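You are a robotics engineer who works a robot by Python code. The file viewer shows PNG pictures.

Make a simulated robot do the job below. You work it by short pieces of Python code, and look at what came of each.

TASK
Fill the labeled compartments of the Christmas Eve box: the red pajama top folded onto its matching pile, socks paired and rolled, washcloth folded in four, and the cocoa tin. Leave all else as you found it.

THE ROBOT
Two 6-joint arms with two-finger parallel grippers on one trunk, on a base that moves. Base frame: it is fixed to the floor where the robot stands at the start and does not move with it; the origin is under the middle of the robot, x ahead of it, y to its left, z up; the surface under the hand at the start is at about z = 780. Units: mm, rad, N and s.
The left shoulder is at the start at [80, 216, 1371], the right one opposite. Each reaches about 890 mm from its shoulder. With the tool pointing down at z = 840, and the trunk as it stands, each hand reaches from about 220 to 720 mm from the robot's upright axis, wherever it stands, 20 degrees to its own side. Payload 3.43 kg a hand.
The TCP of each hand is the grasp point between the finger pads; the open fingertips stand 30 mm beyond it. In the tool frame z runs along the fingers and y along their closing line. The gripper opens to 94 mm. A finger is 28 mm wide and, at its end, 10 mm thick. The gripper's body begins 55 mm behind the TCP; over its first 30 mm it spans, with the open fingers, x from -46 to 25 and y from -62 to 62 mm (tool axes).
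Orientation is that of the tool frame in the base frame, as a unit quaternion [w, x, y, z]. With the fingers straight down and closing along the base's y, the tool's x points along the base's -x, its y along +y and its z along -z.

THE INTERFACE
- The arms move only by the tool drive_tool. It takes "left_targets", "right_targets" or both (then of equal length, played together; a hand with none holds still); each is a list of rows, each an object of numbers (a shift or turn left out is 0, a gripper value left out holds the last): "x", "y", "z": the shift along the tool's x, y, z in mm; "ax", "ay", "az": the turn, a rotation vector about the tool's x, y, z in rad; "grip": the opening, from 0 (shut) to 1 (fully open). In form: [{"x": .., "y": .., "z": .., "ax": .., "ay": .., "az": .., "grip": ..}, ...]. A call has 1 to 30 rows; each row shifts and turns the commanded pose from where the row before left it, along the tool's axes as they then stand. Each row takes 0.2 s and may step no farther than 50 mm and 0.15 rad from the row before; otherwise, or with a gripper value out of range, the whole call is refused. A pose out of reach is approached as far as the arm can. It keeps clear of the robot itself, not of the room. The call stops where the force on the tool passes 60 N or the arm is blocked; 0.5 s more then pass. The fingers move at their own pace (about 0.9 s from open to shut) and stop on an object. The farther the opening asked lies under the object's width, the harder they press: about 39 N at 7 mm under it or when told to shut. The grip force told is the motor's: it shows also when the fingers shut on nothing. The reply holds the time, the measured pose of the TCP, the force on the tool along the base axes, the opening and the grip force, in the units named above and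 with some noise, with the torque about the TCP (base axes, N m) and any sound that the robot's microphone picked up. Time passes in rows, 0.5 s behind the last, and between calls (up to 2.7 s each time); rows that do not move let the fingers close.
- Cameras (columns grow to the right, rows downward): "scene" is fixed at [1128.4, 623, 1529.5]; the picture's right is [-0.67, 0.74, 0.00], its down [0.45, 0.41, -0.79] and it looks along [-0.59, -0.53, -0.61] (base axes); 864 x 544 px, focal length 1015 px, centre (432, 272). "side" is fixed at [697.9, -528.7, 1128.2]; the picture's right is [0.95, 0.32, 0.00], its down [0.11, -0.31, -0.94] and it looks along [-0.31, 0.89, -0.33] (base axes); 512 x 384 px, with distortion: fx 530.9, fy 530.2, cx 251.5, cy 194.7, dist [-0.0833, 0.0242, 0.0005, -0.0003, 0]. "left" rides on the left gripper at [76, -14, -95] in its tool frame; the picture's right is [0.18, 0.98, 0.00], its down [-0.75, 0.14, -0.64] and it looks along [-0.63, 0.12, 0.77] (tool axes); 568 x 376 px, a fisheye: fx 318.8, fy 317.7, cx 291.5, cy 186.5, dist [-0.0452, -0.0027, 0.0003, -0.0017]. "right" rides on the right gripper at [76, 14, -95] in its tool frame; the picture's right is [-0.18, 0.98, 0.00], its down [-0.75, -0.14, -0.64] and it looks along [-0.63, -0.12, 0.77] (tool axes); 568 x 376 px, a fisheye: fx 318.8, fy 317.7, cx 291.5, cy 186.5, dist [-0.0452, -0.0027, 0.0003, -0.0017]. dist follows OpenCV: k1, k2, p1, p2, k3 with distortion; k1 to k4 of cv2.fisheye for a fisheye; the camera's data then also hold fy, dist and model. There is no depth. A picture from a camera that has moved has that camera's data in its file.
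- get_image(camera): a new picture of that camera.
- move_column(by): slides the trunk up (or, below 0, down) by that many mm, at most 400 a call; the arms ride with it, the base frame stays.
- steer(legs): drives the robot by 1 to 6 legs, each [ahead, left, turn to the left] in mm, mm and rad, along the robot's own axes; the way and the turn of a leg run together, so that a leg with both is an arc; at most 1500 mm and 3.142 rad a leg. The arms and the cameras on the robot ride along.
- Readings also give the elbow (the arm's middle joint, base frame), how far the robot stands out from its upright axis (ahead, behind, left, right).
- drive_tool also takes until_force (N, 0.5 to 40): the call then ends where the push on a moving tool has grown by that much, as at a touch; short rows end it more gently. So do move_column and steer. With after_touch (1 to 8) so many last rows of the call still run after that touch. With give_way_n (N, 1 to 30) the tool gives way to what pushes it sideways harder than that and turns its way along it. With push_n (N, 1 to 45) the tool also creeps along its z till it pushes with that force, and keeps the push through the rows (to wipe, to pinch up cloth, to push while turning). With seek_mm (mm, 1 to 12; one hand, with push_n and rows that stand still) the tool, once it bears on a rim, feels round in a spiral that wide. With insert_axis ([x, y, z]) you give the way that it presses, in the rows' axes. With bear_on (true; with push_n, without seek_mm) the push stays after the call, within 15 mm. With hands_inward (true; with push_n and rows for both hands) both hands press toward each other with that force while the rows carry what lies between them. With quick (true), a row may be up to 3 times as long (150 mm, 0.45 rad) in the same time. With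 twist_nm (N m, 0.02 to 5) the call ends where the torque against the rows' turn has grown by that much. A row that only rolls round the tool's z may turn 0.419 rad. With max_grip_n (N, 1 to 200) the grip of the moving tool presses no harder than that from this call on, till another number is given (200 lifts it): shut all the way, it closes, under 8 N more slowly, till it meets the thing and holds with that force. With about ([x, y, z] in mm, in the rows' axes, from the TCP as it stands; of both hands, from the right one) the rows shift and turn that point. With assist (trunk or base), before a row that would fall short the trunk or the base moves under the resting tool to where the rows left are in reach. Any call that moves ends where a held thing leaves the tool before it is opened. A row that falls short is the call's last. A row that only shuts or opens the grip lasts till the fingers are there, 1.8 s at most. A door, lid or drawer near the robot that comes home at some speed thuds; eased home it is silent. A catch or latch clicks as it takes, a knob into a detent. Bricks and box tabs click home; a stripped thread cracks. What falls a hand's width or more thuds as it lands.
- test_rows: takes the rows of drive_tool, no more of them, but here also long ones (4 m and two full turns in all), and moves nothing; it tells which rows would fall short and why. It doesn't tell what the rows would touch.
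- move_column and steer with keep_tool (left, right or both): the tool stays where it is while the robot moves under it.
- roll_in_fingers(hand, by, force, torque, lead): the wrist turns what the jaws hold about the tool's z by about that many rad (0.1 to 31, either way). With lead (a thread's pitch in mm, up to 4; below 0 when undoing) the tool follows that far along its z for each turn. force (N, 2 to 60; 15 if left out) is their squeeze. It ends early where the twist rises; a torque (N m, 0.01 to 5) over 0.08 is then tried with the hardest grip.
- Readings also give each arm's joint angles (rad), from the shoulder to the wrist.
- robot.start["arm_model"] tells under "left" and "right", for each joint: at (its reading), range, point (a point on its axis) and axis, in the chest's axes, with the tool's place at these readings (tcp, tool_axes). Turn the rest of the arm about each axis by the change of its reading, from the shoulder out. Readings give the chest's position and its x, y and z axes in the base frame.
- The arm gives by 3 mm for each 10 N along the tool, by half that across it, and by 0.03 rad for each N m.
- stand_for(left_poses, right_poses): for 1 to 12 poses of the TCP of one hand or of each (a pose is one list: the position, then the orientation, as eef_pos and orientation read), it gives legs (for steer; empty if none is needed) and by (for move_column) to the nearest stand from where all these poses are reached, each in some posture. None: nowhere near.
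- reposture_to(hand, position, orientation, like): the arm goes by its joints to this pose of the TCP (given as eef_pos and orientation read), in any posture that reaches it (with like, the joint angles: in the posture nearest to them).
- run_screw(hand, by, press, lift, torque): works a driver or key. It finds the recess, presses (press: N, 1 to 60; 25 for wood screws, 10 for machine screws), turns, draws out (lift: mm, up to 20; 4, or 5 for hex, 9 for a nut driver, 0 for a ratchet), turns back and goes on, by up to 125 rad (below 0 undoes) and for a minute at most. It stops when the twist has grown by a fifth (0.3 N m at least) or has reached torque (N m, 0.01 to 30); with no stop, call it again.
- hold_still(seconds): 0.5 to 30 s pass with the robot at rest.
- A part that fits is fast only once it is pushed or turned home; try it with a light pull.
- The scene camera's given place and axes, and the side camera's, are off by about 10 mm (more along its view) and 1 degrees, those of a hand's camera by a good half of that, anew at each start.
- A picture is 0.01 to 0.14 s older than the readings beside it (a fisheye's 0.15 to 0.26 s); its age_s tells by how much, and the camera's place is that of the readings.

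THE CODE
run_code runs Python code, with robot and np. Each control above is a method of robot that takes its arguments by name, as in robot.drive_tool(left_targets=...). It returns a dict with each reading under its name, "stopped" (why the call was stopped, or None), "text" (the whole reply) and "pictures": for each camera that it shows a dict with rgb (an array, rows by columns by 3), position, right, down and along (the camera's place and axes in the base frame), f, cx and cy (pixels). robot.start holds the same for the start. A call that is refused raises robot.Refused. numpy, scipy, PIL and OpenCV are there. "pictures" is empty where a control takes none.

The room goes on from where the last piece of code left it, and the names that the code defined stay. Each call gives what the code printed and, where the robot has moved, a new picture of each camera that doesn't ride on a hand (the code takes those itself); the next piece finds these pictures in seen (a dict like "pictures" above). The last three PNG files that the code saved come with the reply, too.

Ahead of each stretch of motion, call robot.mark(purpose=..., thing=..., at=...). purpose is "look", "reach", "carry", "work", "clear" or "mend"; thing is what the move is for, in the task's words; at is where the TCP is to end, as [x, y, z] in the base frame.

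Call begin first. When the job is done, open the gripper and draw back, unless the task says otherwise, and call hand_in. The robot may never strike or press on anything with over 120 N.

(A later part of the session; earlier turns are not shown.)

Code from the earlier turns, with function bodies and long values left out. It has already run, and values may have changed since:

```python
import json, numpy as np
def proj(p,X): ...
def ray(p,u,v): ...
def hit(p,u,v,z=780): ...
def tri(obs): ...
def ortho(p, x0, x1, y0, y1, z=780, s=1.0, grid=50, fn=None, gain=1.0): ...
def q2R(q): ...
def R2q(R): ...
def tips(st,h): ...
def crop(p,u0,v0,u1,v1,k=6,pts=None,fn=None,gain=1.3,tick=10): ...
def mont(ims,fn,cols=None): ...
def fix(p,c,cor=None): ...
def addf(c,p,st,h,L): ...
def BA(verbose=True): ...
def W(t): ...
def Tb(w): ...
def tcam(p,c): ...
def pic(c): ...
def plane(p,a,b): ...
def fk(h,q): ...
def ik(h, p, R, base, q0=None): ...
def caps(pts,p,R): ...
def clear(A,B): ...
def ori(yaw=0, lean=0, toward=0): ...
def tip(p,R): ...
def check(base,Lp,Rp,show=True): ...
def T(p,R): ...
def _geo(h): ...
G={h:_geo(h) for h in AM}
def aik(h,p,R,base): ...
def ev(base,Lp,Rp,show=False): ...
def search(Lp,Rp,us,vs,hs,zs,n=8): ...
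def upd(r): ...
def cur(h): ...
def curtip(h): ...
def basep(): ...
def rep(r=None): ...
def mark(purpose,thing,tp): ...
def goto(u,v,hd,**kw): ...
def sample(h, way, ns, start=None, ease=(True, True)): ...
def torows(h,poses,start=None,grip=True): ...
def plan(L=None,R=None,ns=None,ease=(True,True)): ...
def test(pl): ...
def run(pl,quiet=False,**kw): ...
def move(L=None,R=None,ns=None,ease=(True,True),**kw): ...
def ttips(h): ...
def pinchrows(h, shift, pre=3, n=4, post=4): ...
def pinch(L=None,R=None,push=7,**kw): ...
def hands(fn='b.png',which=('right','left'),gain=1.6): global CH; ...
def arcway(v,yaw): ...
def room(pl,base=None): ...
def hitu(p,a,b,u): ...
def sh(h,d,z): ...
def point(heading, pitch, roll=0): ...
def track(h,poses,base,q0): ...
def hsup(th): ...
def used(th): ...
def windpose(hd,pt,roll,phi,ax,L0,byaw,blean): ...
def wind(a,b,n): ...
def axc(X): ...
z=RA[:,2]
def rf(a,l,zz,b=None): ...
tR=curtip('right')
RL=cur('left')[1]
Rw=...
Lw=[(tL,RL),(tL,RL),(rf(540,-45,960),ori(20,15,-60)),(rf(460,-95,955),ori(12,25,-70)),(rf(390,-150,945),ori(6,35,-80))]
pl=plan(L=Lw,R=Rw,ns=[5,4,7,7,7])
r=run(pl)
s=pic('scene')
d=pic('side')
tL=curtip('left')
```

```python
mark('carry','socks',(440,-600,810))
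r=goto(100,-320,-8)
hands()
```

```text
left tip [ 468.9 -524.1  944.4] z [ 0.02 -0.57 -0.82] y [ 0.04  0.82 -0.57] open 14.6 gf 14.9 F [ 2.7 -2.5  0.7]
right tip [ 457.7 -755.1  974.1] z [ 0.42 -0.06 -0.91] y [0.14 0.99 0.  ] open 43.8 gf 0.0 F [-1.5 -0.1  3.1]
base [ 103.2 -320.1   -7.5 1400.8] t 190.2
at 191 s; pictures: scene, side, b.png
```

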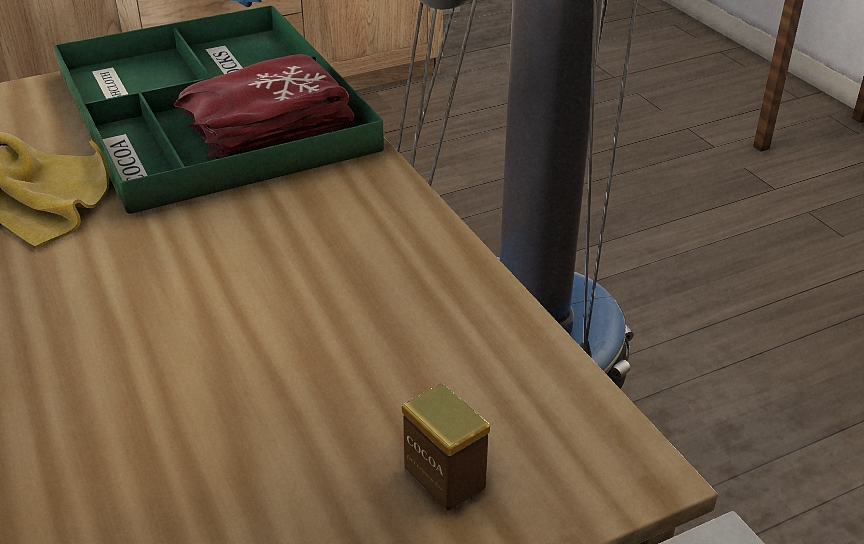

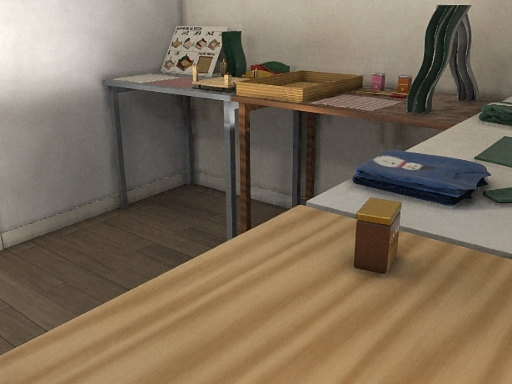

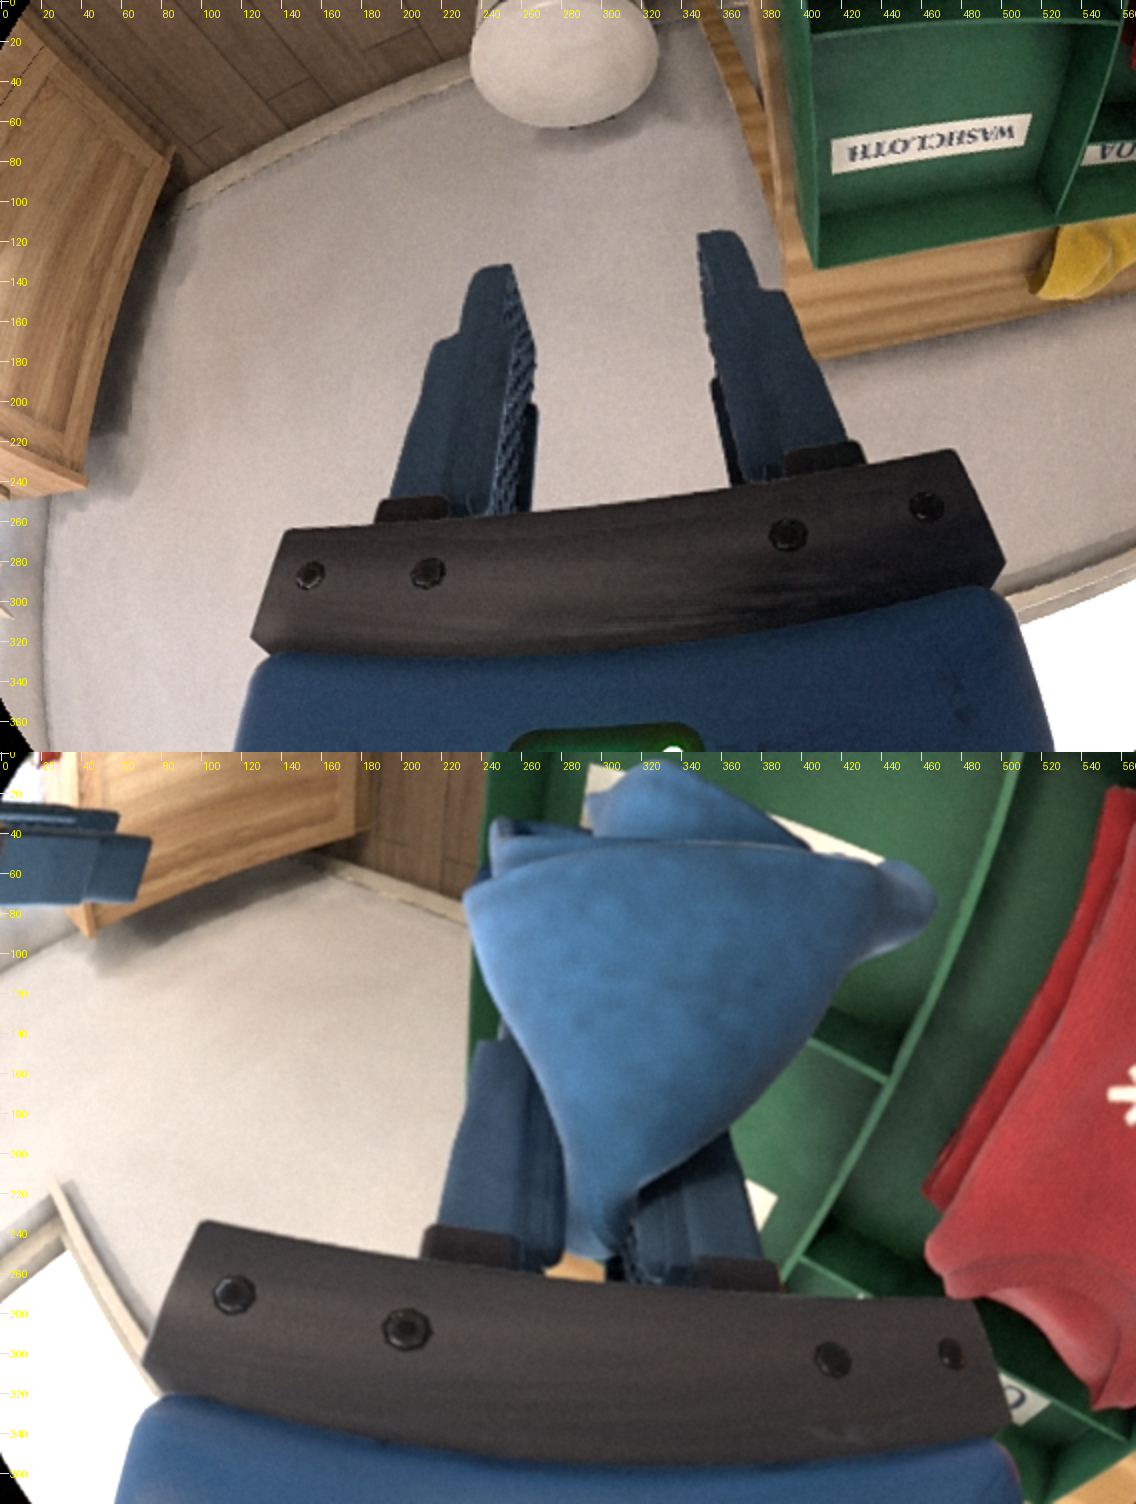

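```python
mark('carry','socks',(425,-583,818))
Lw=[((440,-612,872),ori(0,44,-90)),((428,-627,820),ori(0,50,-90)),((425,-606,799),ori(0,50,-90))]
pl=plan(L=Lw,ns=[5,4,4]); t=test(pl)
if 'every row' in t:
    r=run(pl); hands()
    s=pic('scene'); crop(s,150,0,330,90,k=6,tick=10,gain=1.6,fn='a.png')
```

```text
rows 13 model [  0.2  123.98]
every row is in reach
["left joints allow a turn about the tool's z of: [3.491, -2.269]"]
left tip [ 425.1 -604.1  799.3] z [-0.   -0.76 -0.65] y [ 0.    0.65 -0.76] open 14.5 gf 14.5 F [ 1.3 -2.5  1.8]
right tip [ 458.  -752.9  974.8] z [ 0.42 -0.06 -0.91] y [ 0.14  0.99 -0.  ] open 43.8 gf 0.1 F [-0.7  0.2  0.9]
base [ 103.2 -319.6   -7.5 1400.8] t 194.5
at 196 s; pictures: scene, side, b.png, a.png
```

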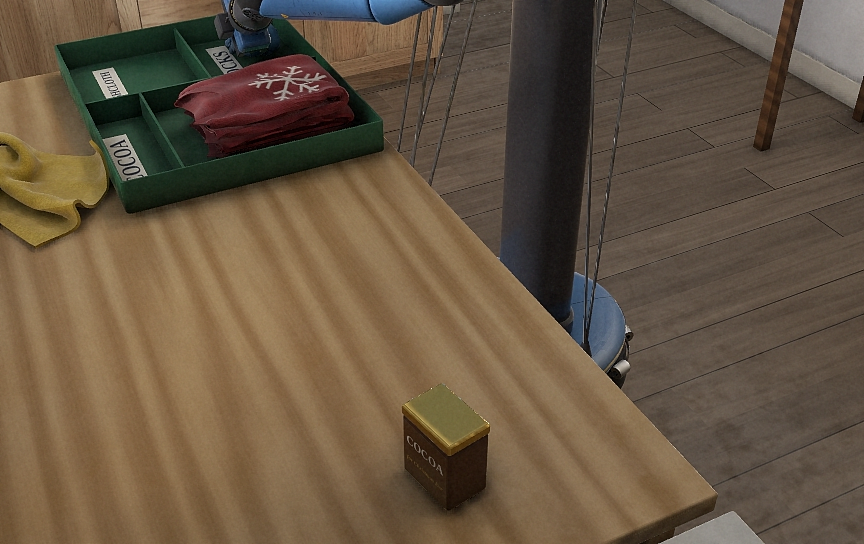

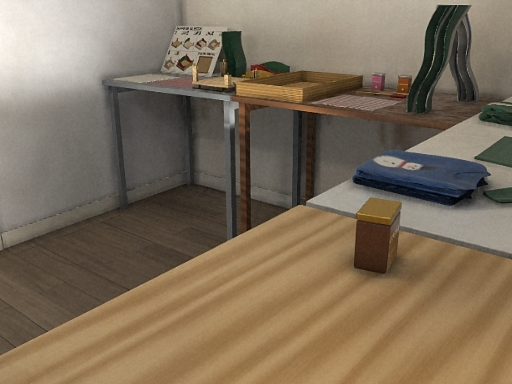

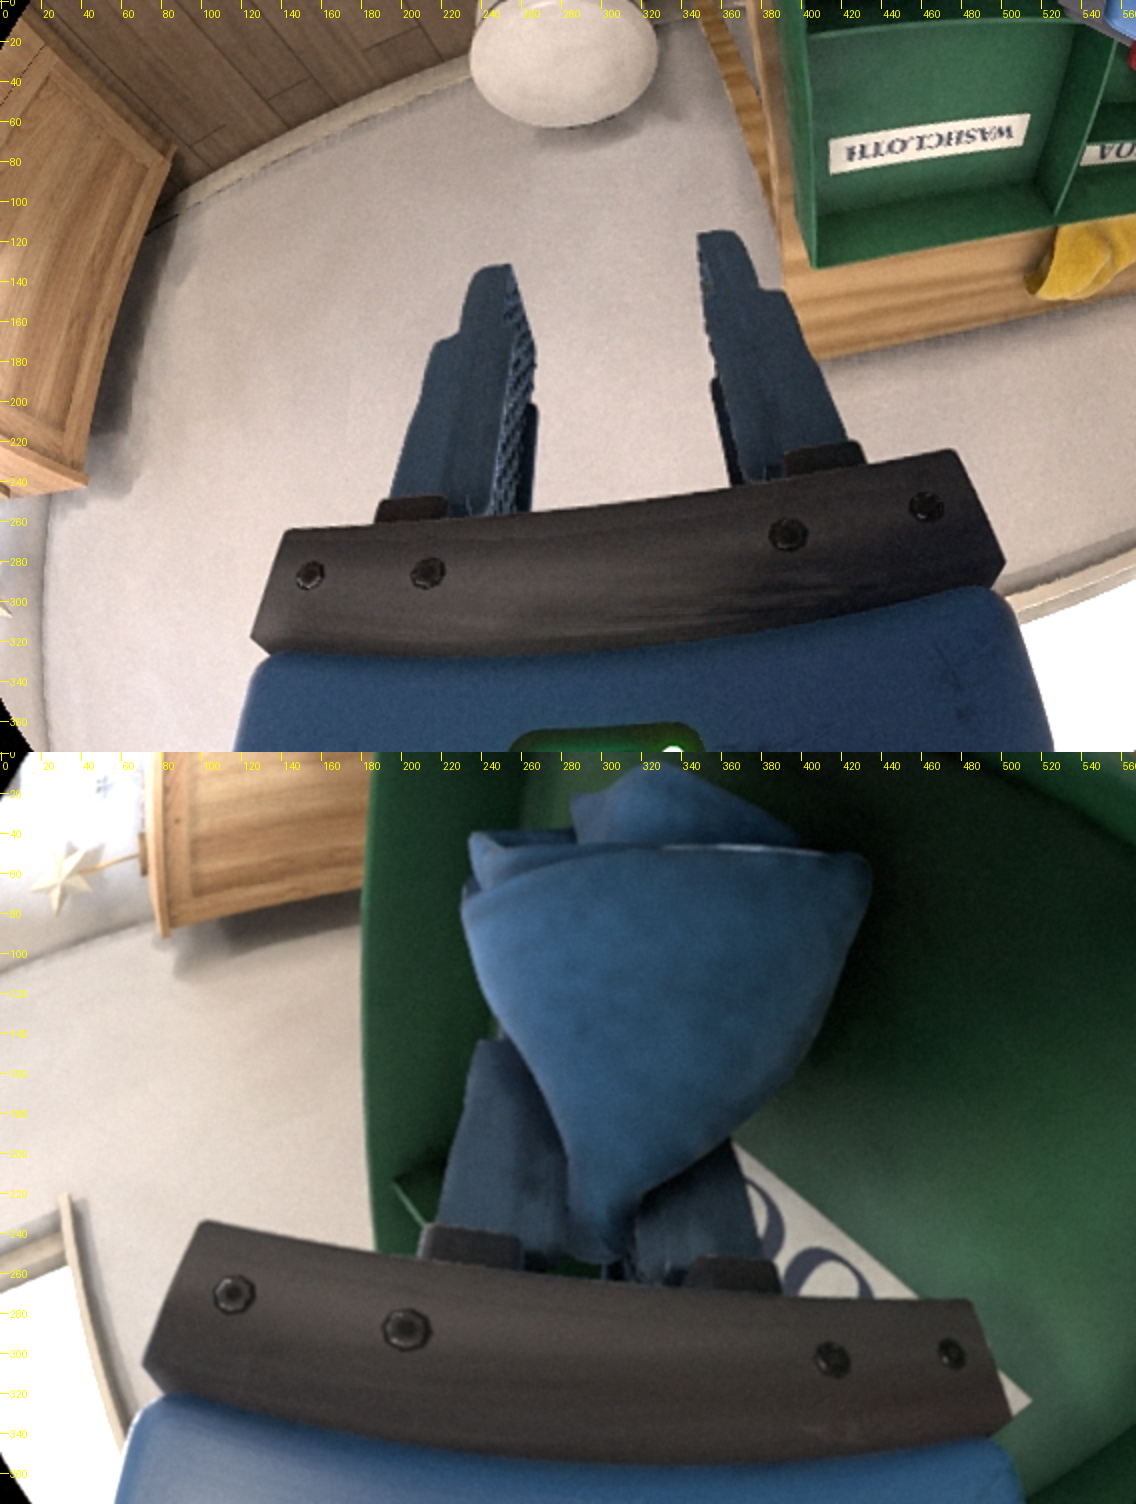

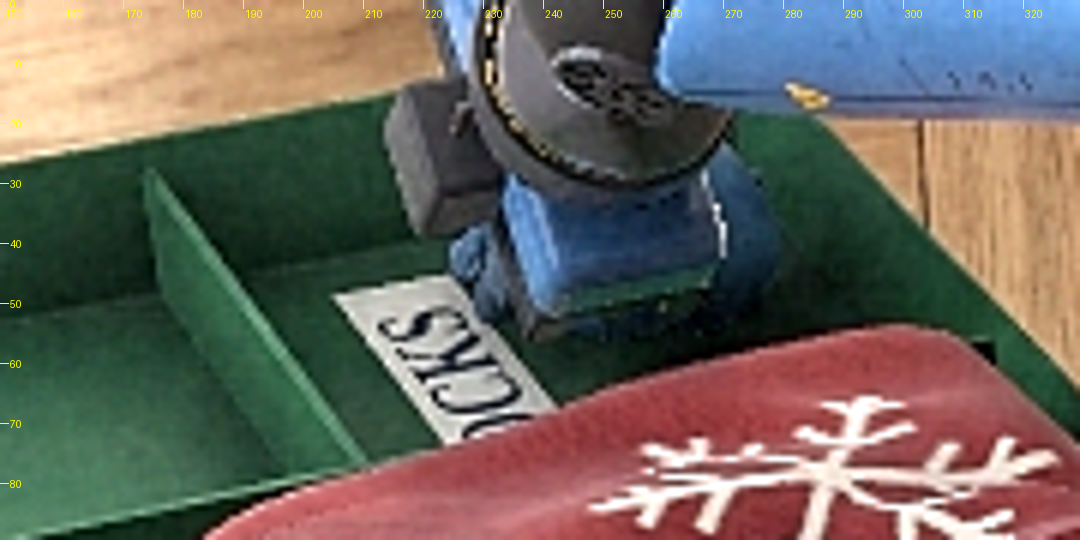

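```python
mark('clear','socks',(490,-530,950))
R50=ori(0,50,-90)
Lw=[((425,-609.5,804.5),R50,33),((425,-609.5,804.5),R50,33),((458,-604,808),R50,33),((466,-585,848),ori(0,46,-90),36),((480,-560,925),ori(0,25,-90),42)]
pl=plan(L=Lw,ns=[3,3,5,4,5]); t=test(pl)
if 'every row' in t:
    r=run(pl,max_grip_n=200); hands()
    s=pic('scene'); crop(s,150,0,330,90,k=6,tick=10,gain=1.6,fn='a.png')
```

```text
rows 20 model [  0.2  122.79]
every row is in reach
["left joints allow a turn about the tool's z of: [3.84, -1.92]"]
left tip [ 479.5 -559.2  924.6] z [ 0.   -0.43 -0.9 ] y [-0.    0.9  -0.43] open 42.5 gf 0.1 F [ 0.2 -0.   1.1]
right tip [ 458.  -752.8  974.8] z [ 0.42 -0.06 -0.91] y [ 0.14  0.99 -0.  ] open 43.8 gf 0.0 F [-0.4  0.3  2.6]
base [ 103.2 -319.6   -7.5 1400.8] t 201.4
at 201 s; pictures: scene, side, b.png, a.png
```

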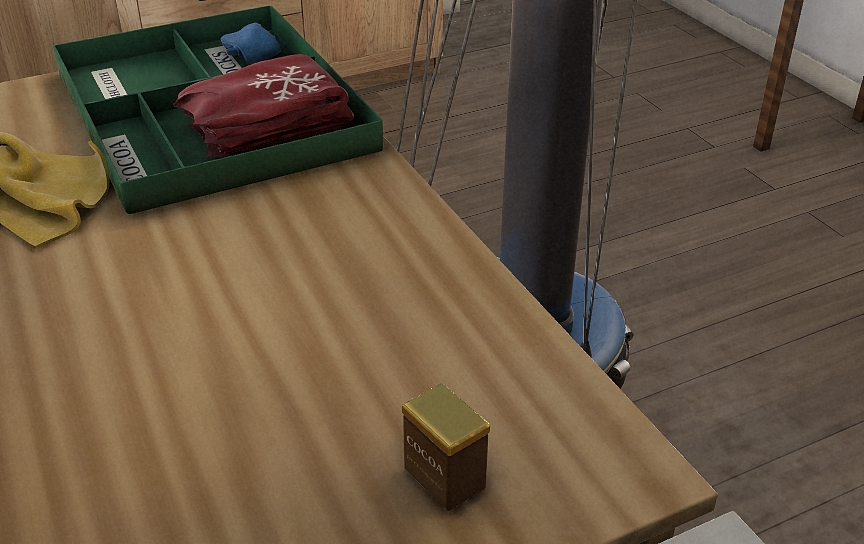

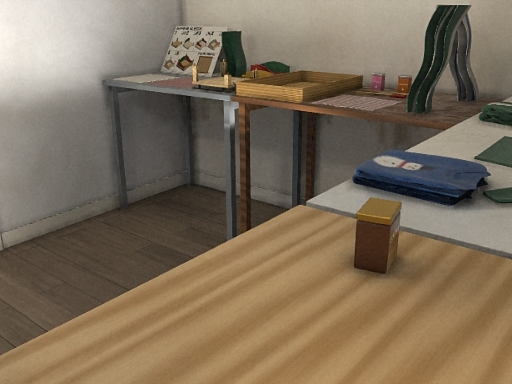

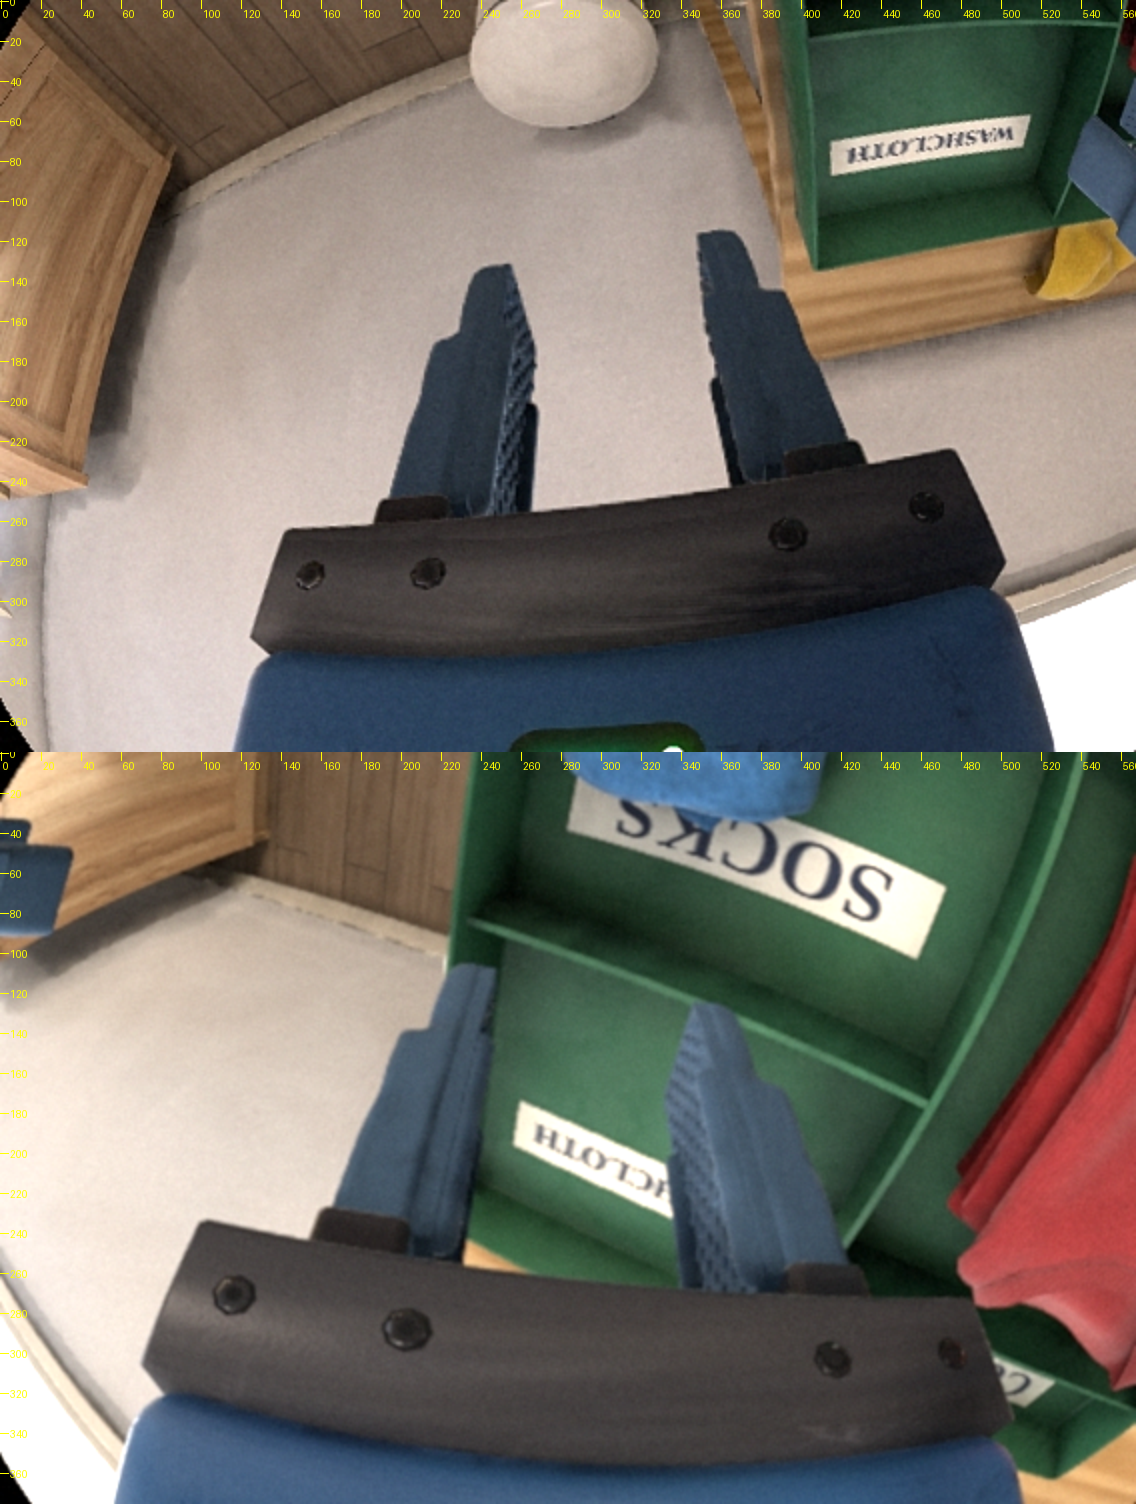

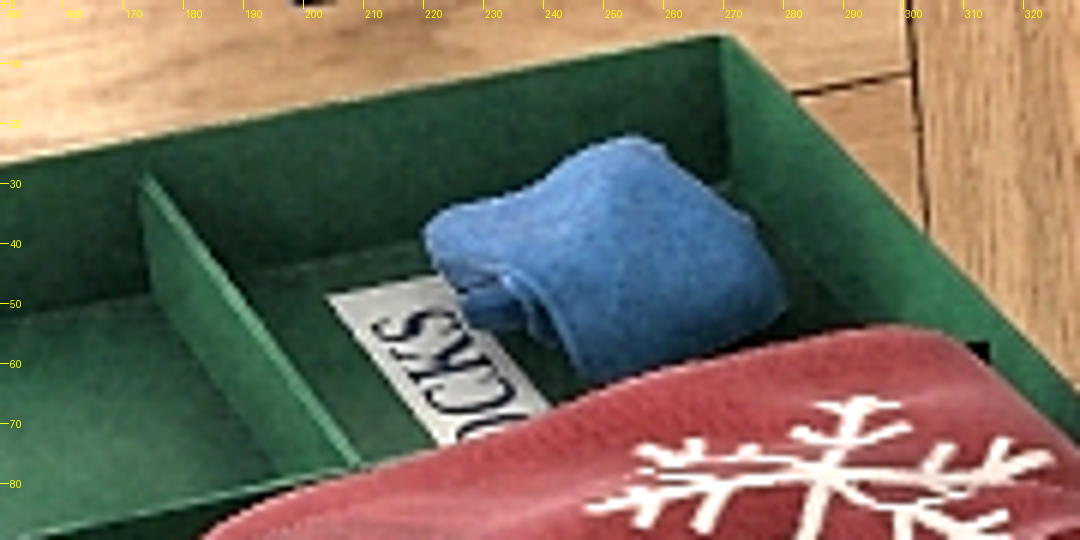

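```python
s=pic('scene')
mont([crop(s,0,110,140,260,k=7,tick=10,gain=1.5),ortho(s,650,950,-480,-120,z=783,s=2.8,gain=1.5)],'a.png')
for nm,px,zz in [('A',(36,246),782),('e2',(0,222),783),('e1',(78,226),783),('B',(92,141),815),('B',(92,141),800)]:
    print(nm,hit(s,*px,zz).round(0))
for yaw in (20,-160):
  for lean in (0,12,22):
    print(yaw,lean)
    for cz in (1400,1330,1260,1200):
        bb=basep()[:3]+(cz,)
        print(cz,end=' '); ev(bb,[T((815,-180,783),ori(yaw,lean,10))],[None],True)
print(G['left']['lt'],G['left']['S'],G['left']['l1'],G['left']['l2'])
```

```text
A [ 825. -170.  782.]
e2 [ 858. -245.  783.]
e1 [ 770. -190.  783.]
B [ 714. -342.  815.]
B [ 711. -370.  800.]
20 0
1400 L m -0.34 D 717.99 yaw 0.03 q2 0.90 q4 0.23 q6 1.13 q7 -0.45 e[ 516. -149. 1205.] | 
1330 L m 0.01 D 683.30 yaw 0.03 q2 0.95 q4 0.30 q6 1.26 q7 -0.45 e[ 526. -150. 1151.] | 
1260 L m 0.30 D 654.29 yaw 0.03 q2 0.81 q4 0.81 q6 1.62 q7 -0.45 e[ 498. -147. 1038.] | 
1200 L m 0.20 D 634.53 yaw 0.03 q2 0.82 q4 0.98 q6 1.81 q7 -0.45 e[ 499. -147.  980.] | 
20 12
1400 L m 0.02 D 681.73 yaw 0.00 q2 0.79 q4 0.38 q6 0.97 q7 -0.51 e[ 492. -153. 1171.] | 
1330 L m 0.39 D 644.54 yaw 0.00 q2 0.64 q4 0.90 q6 1.34 q7 -0.49 e[ 453. -148. 1061.] | 
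1260 L m 0.44 D 613.11 yaw 0.00 q2 0.63 q4 1.14 q6 1.56 q7 -0.47 e[ 451. -148.  988.] | 
1200 L m 0.28 D 591.46 yaw 0.00 q2 0.66 q4 1.27 q6 1.73 q7 -0.46 e[ 459. -149.  936.] | 
20 22
1400 L m 0.25 D 658.61 yaw -0.02 q2 0.56 q4 0.76 q6 0.97 q7 -0.56 e[ 432. -150. 1113.] | 
1330 L m 0.65 D 618.68 yaw -0.02 q2 0.50 q4 1.10 q6 1.23 q7 -0.52 e[ 414. -147. 1029.] | 
1260 L m 0.56 D 584.43 yaw -0.02 q2 0.50 q4 1.31 q6 1.45 q7 -0.49 e[ 415. -148.  960.] | 
1200 L m 0.39 D 560.40 yaw -0.02 q2 0.54 q4 1.44 q6 1.61 q7 -0.47 e[ 426. -149.  908.] | 
-160 0
1400 L m -0.34 D 717.99 yaw 0.03 q2 0.90 q4 0.23 q6 1.13 q7 2.69 e[ 516. -149. 1205.] | 
1330 L m 0.01 D 683.30 yaw 0.03 q2 0.95 q4 0.30 q6 1.26 q7 2.69 e[ 526. -150. 1151.] | 
1260 L m 0.30 D 654.29 yaw 0.03 q2 0.81 q4 0.81 q6 1.62 q7 2.69 e[ 498. -147. 1038.] | 
1200 L m 0.20 D 634.53 yaw 0.03 q2 0.82 q4 0.98 q6 1.81 q7 2.69 e[ 499. -147.  980.] | 
-160 12
1400 L m 0.02 D 681.73 yaw 0.00 q2 0.79 q4 0.38 q6 0.97 q7 2.63 e[ 492. -153. 1171.] | 
1330 L m 0.34 D 644.54 yaw 0.00 q2 0.64 q4 0.90 q6 1.34 q7 2.66 e[ 453. -148. 1061.] | 
1260 L m 0.33 D 613.11 yaw 0.00 q2 0.63 q4 1.14 q6 1.56 q7 2.67 e[ 451. -148.  988.] | 
1200 L m 0.28 D 591.46 yaw 0.00 q2 0.66 q4 1.27 q6 1.73 q7 2.68 e[ 459. -149.  936.] | 
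-160 22
1400 L m 0.25 D 658.61 yaw -0.02 q2 0.56 q4 0.76 q6 0.97 q7 2.58 e[ 432. -150. 1113.] | 
1330 L m 0.38 D 618.68 yaw -0.02 q2 0.50 q4 1.10 q6 1.23 q7 2.62 e[ 414. -147. 1029.] | 
1260 L m 0.35 D 584.43 yaw -0.02 q2 0.50 q4 1.31 q6 1.45 q7 2.65 e[ 415. -148.  960.] | 
1200 L m 0.33 D 560.40 yaw -0.02 q2 0.54 q4 1.44 q6 1.61 q7 2.67 e[ 426. -149.  908.] | 
205.00012195118322 [7.970e+01 2.156e+02 2.000e-01] 364.21946680538645 319.69787299886747
at 201 s; pictures: none, as the robot has not moved
```

View /workdir/runs/start0/a.png

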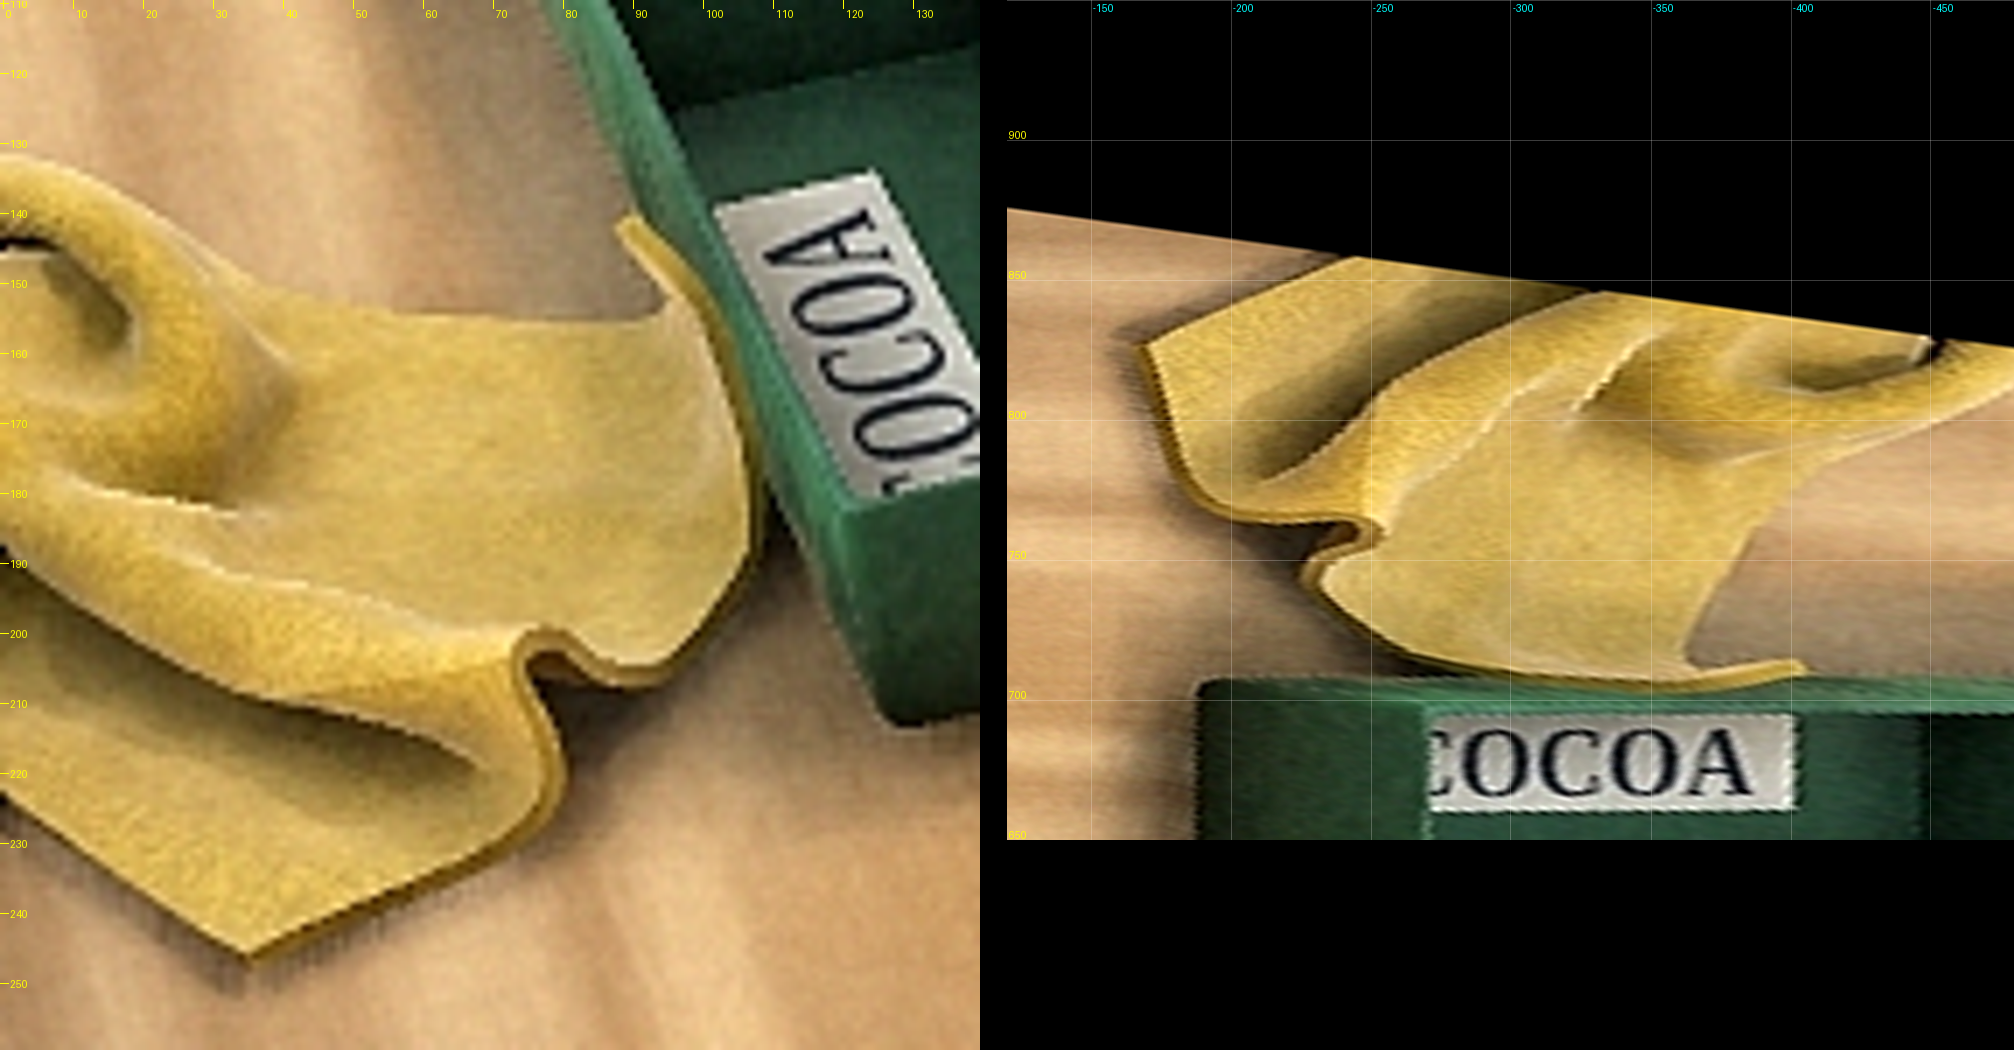

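```python
P=np.array([833,-257,1133.])
for n,p in [('scene',s),('right',CH['right']),('left',CH['left'])]: print(n,proj(p,P))
pics=[(k,v) for k,v in globals().items() if isinstance(v,dict) and 'rgb' in v]
for k,v in list(globals().items()):
    if isinstance(v,dict) and not 'rgb' in v:
        for k2,v2 in v.items():
            if isinstance(v2,dict) and 'rgb' in v2: pics.append((k+'.'+str(k2),v2))
for k,v in pics:
    try: print(k,v['rgb'].shape,np.round(v['position']),proj(v,P).round(0))
    except Exception as e: print(k,'err')
```

```text
scene [-61.40378449 -51.94871412]
right [615.37741885 279.99371487]
left [380.04402085 544.35607695]
p (376, 568, 3) [ 404. -520. 1042.] [380. 544.]
ps (544, 864, 3) [1128.  622. 1524.] [-71.  64.]
sc (544, 864, 3) [ 842.  975. 1524.] [-61. -52.]
pd (384, 512, 3) [ 692. -530. 1133.] [5.309252e+06 1.300000e+01]
SC_pile (544, 864, 3) [ 842.  975. 1524.] [-61. -52.]
s (544, 864, 3) [ 842.  975. 1524.] [-61. -52.]
d (384, 512, 3) [ 833. -257. 1133.] [ 5.30925200e+06 -1.22449504e+29]
hr (376, 568, 3) [358. 172. 978.] [-10000.    239.]
h (376, 568, 3) [559.  39. 977.] [-10000.    -26.]
HB (376, 568, 3) [ 644. -221. 1186.] [631.  77.]
hl (376, 568, 3) [645.  95. 988.] [-10000.    193.]
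seen.scene (544, 864, 3) [1128.  623. 1530.] [-92.  63.]
seen.side (384, 512, 3) [ 698. -529. 1128.] [5.309252e+06 8.000000e+00]
C0.left (376, 568, 3) [ 327.  411. 1026.] [-10000.    254.]
C0.right (376, 568, 3) [ 491.   34. 1037.] [ -2. 426.]
C0.scene (544, 864, 3) [ 842.  975. 1524.] [-61. -52.]
C0.side (384, 512, 3) [ 833. -257. 1133.] [ 5.30925200e+06 -1.22449504e+29]
C1.scene (544, 864, 3) [ 842.  975. 1524.] [-61. -52.]
C1.side (384, 512, 3) [ 833. -257. 1133.] [ 5.30925200e+06 -1.22449504e+29]
C1.left (376, 568, 3) [ 328.  620. 1026.] [-10000.    150.]
C1.right (376, 568, 3) [ 564.  283. 1037.] [-10000.    254.]
C2.left (376, 568, 3) [288. 315. 913.] [-10000.    418.]
C2.right (376, 568, 3) [590. 431. 925.] [-10000.    405.]
CH.right (376, 568, 3) [ 327. -724. 1060.] [615. 280.]
CH.left (376, 568, 3) [ 404. -520. 1042.] [380. 544.]
SK1.right (376, 568, 3) [ 669.   94. 1178.] [-10000.    -27.]
SK1.left (376, 568, 3) [ 392.  389. 1168.] [ 57. 329.]
SK2.right (376, 568, 3) [ 740.  230. 1251.] [-59. 229.]
SK2.left (376, 568, 3) [ 793.  440. 1254.] [-10000.     24.]
at 201 s; pictures: none, as the robot has not moved
```

```python
Lw=[((545,-470,965),ori(-35,18,-60)),((665,-290,985),ori(-100,14,-15)),((785,-150,965),ori(-158,14,15),42)]
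Rw=[((505,-700,1000),ori(12,22,-5)),((590,-610,1020),ori(38,18,0)),((660,-540,1020),ori(60,15,0),42)]
pl=plan(L=Lw,R=Rw,ns=[6,8,8]); t=test(pl); room(pl)
ev(basep(),[T(*w[:2]) for w in Lw],[T(*w[:2]) for w in Rw],True)
```

```text
rows 22 model [ -0.   119.37]
every row is in reach
room {'l:sidecam': 9}
L m 0.21 D 467.53 yaw -0.64 q2 0.25 q4 1.86 q6 1.80 q7 -0.19 e[ 300. -203. 1059.] | R m 0.08 D 353.46 yaw -0.38 q2 0.00 q4 2.28 q6 1.92 q7 -0.64 e[ 187. -562. 1039.] | clear 136
L m 0.09 D 469.29 yaw -0.25 q2 0.31 q4 1.85 q6 1.92 q7 1.38 e[ 346. -170. 1067.] | R m -0.00 D 401.61 yaw -0.05 q2 0.21 q4 2.11 q6 2.01 q7 -0.81 e[ 264. -564. 1054.] | clear 233
L m 0.28 D 561.72 yaw 0.04 q2 0.53 q4 1.43 q6 1.73 q7 2.69 e[ 424. -136. 1106.] | R m 0.03 D 471.18 yaw 0.14 q2 0.39 q4 1.84 q6 1.97 q7 -1.04 e[ 326. -542. 1080.] | clear 282
at 201 s; pictures: scene, side
```

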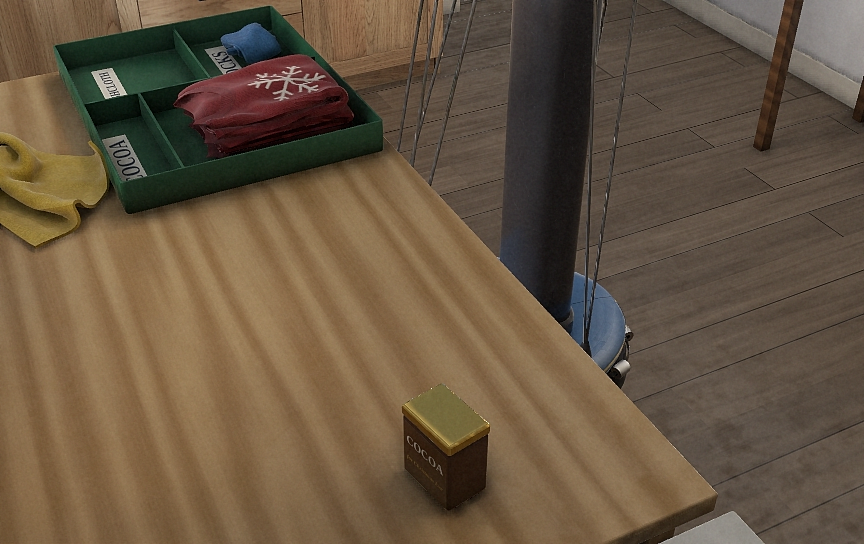

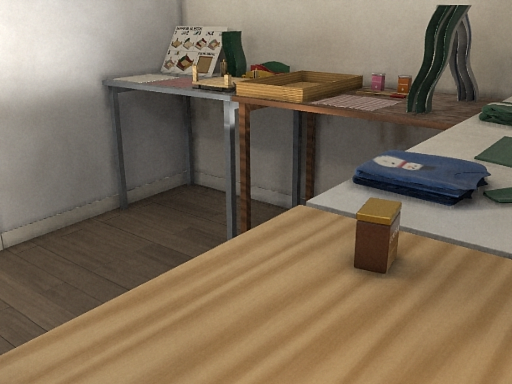

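```python
mark('reach','washcloth',(812,-185,813))
Lw=[((545,-465,965),ori(-35,18,-60)),((655,-265,975),ori(-100,15,-10)),((785,-140,955),ori(-158,14,15),42)]
Rw=[((505,-700,1000),ori(12,28,-5)),((590,-610,1020),ori(38,26,0)),((670,-540,1020),ori(60,22,0),42)]
pl=plan(L=Lw,R=Rw,ns=[6,8,8]); t=test(pl); room(pl)
if 'every row' in t:
    r=run(pl,quiet=True); WA=hands('w0.png').copy()
    if not r['stopped']:
        r=upd(robot.move_column(by=-100)); rep(r); WB=hands().copy()
```

```text
rows 23 model [7.0000e-02 1.2049e+02]
every row is in reach
room {'l:sidecam': 18}
left tip [ 785.  -139.8  854.9] z [ 0.24  0.06 -0.97] y [ 0.37 -0.93  0.03] open 42.5 gf 0.1 F [-1.2  0.8 -1.2]
right tip [ 669.8 -539.9  920.7] z [ 0.37  0.   -0.93] y [-0.8   0.5  -0.32] open 40.8 gf 0.1 F [ 0.1 -0.9  2.4]
base [ 103.2 -319.6   -7.5 1301. ] t 208.6
at 209 s; pictures: scene, side, w0.png, b.png
```

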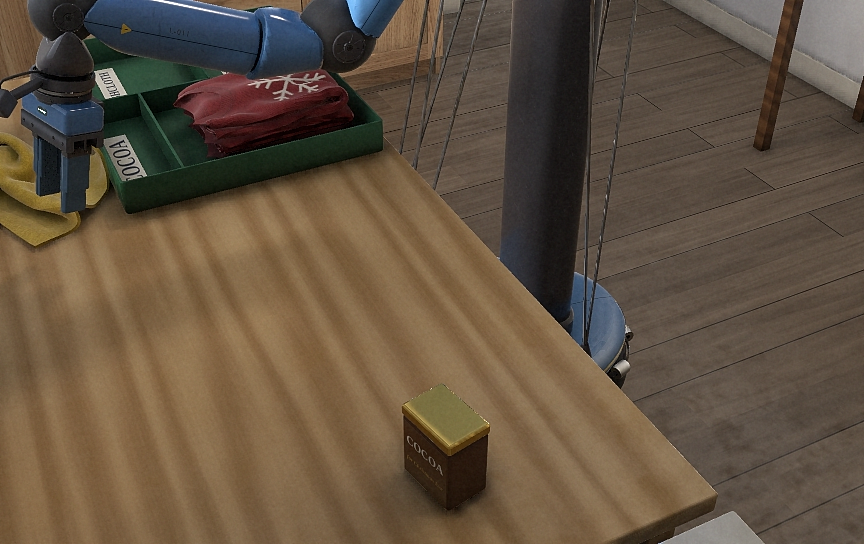

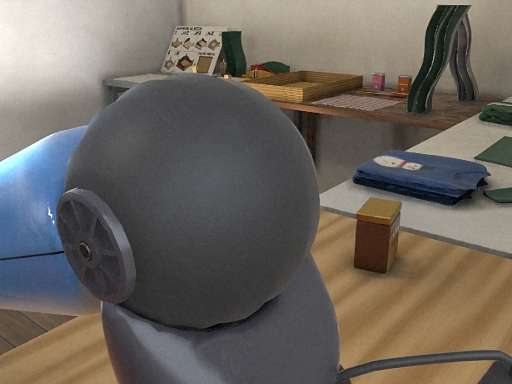

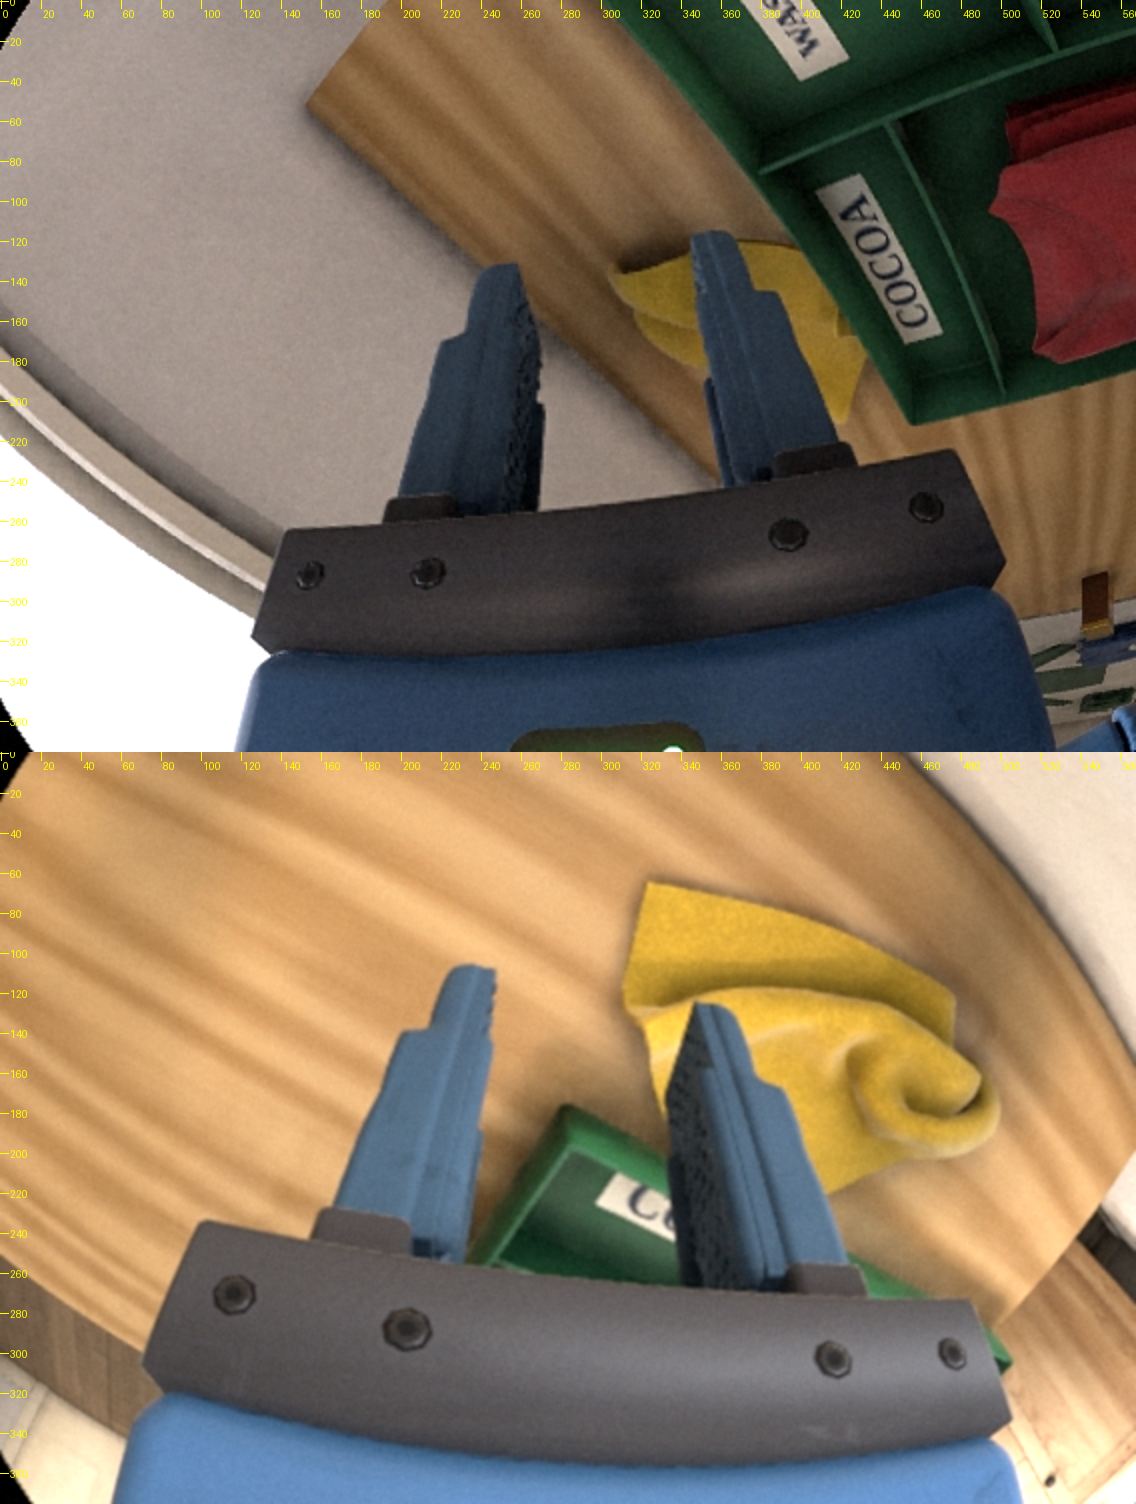

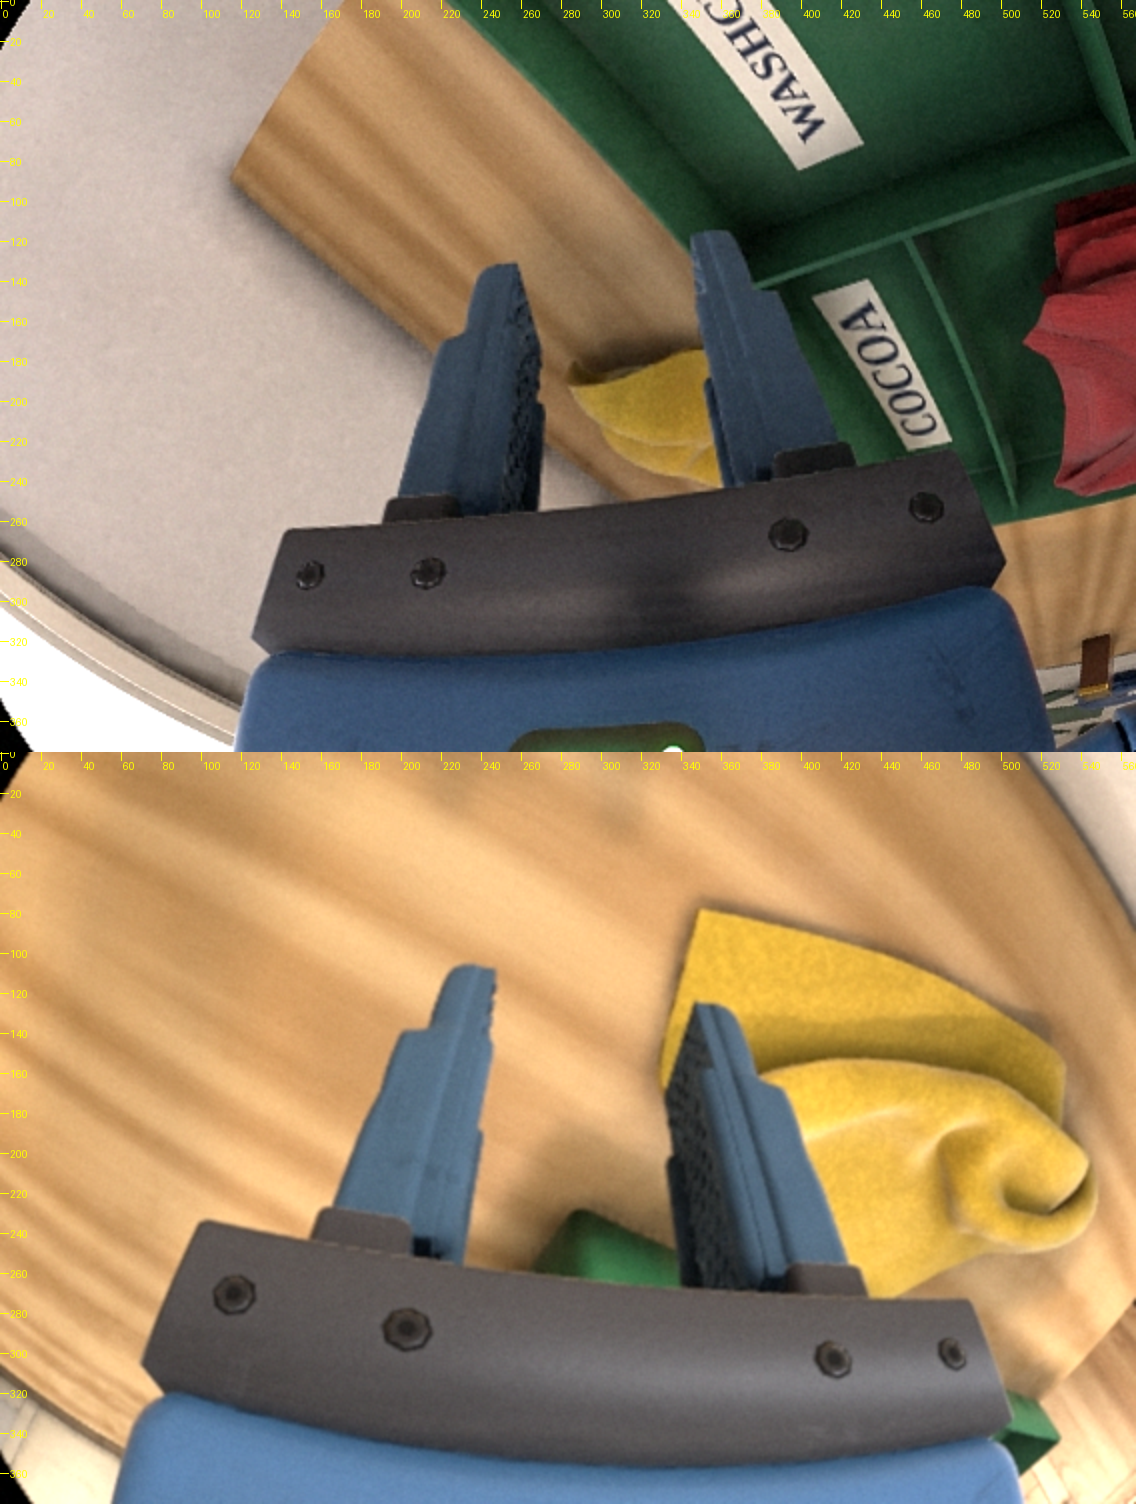

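```python
a=WA['left']; b_=WB['left']; s=pic('scene')
mont([crop(b_,310,60,430,180,k=7,tick=10,gain=1.3),crop(a,290,45,410,165,k=7,tick=10,gain=1.3),ortho(b_,700,920,-400,-130,z=784,s=3,gain=1.3),ortho(a,680,960,-450,-130,z=784,s=2.6,gain=1.3)],'w1.png',2)
print(tri([(a,323.5,64.5),(b_,349,78.5),(s,34.5,245.5)]))
print(hit(a,323.5,64.5,784),hit(b_,349,78.5,784))
```

```text
(array([ 827.19125653, -164.76399601,  786.96407673]), [0.7098718314527501, 0.5349220579747554, 0.2705738846634476])
[ 827.88597518 -164.95980692  784.        ] [ 826.95783684 -166.03459406  784.        ]
at 209 s; pictures: w1.png
```

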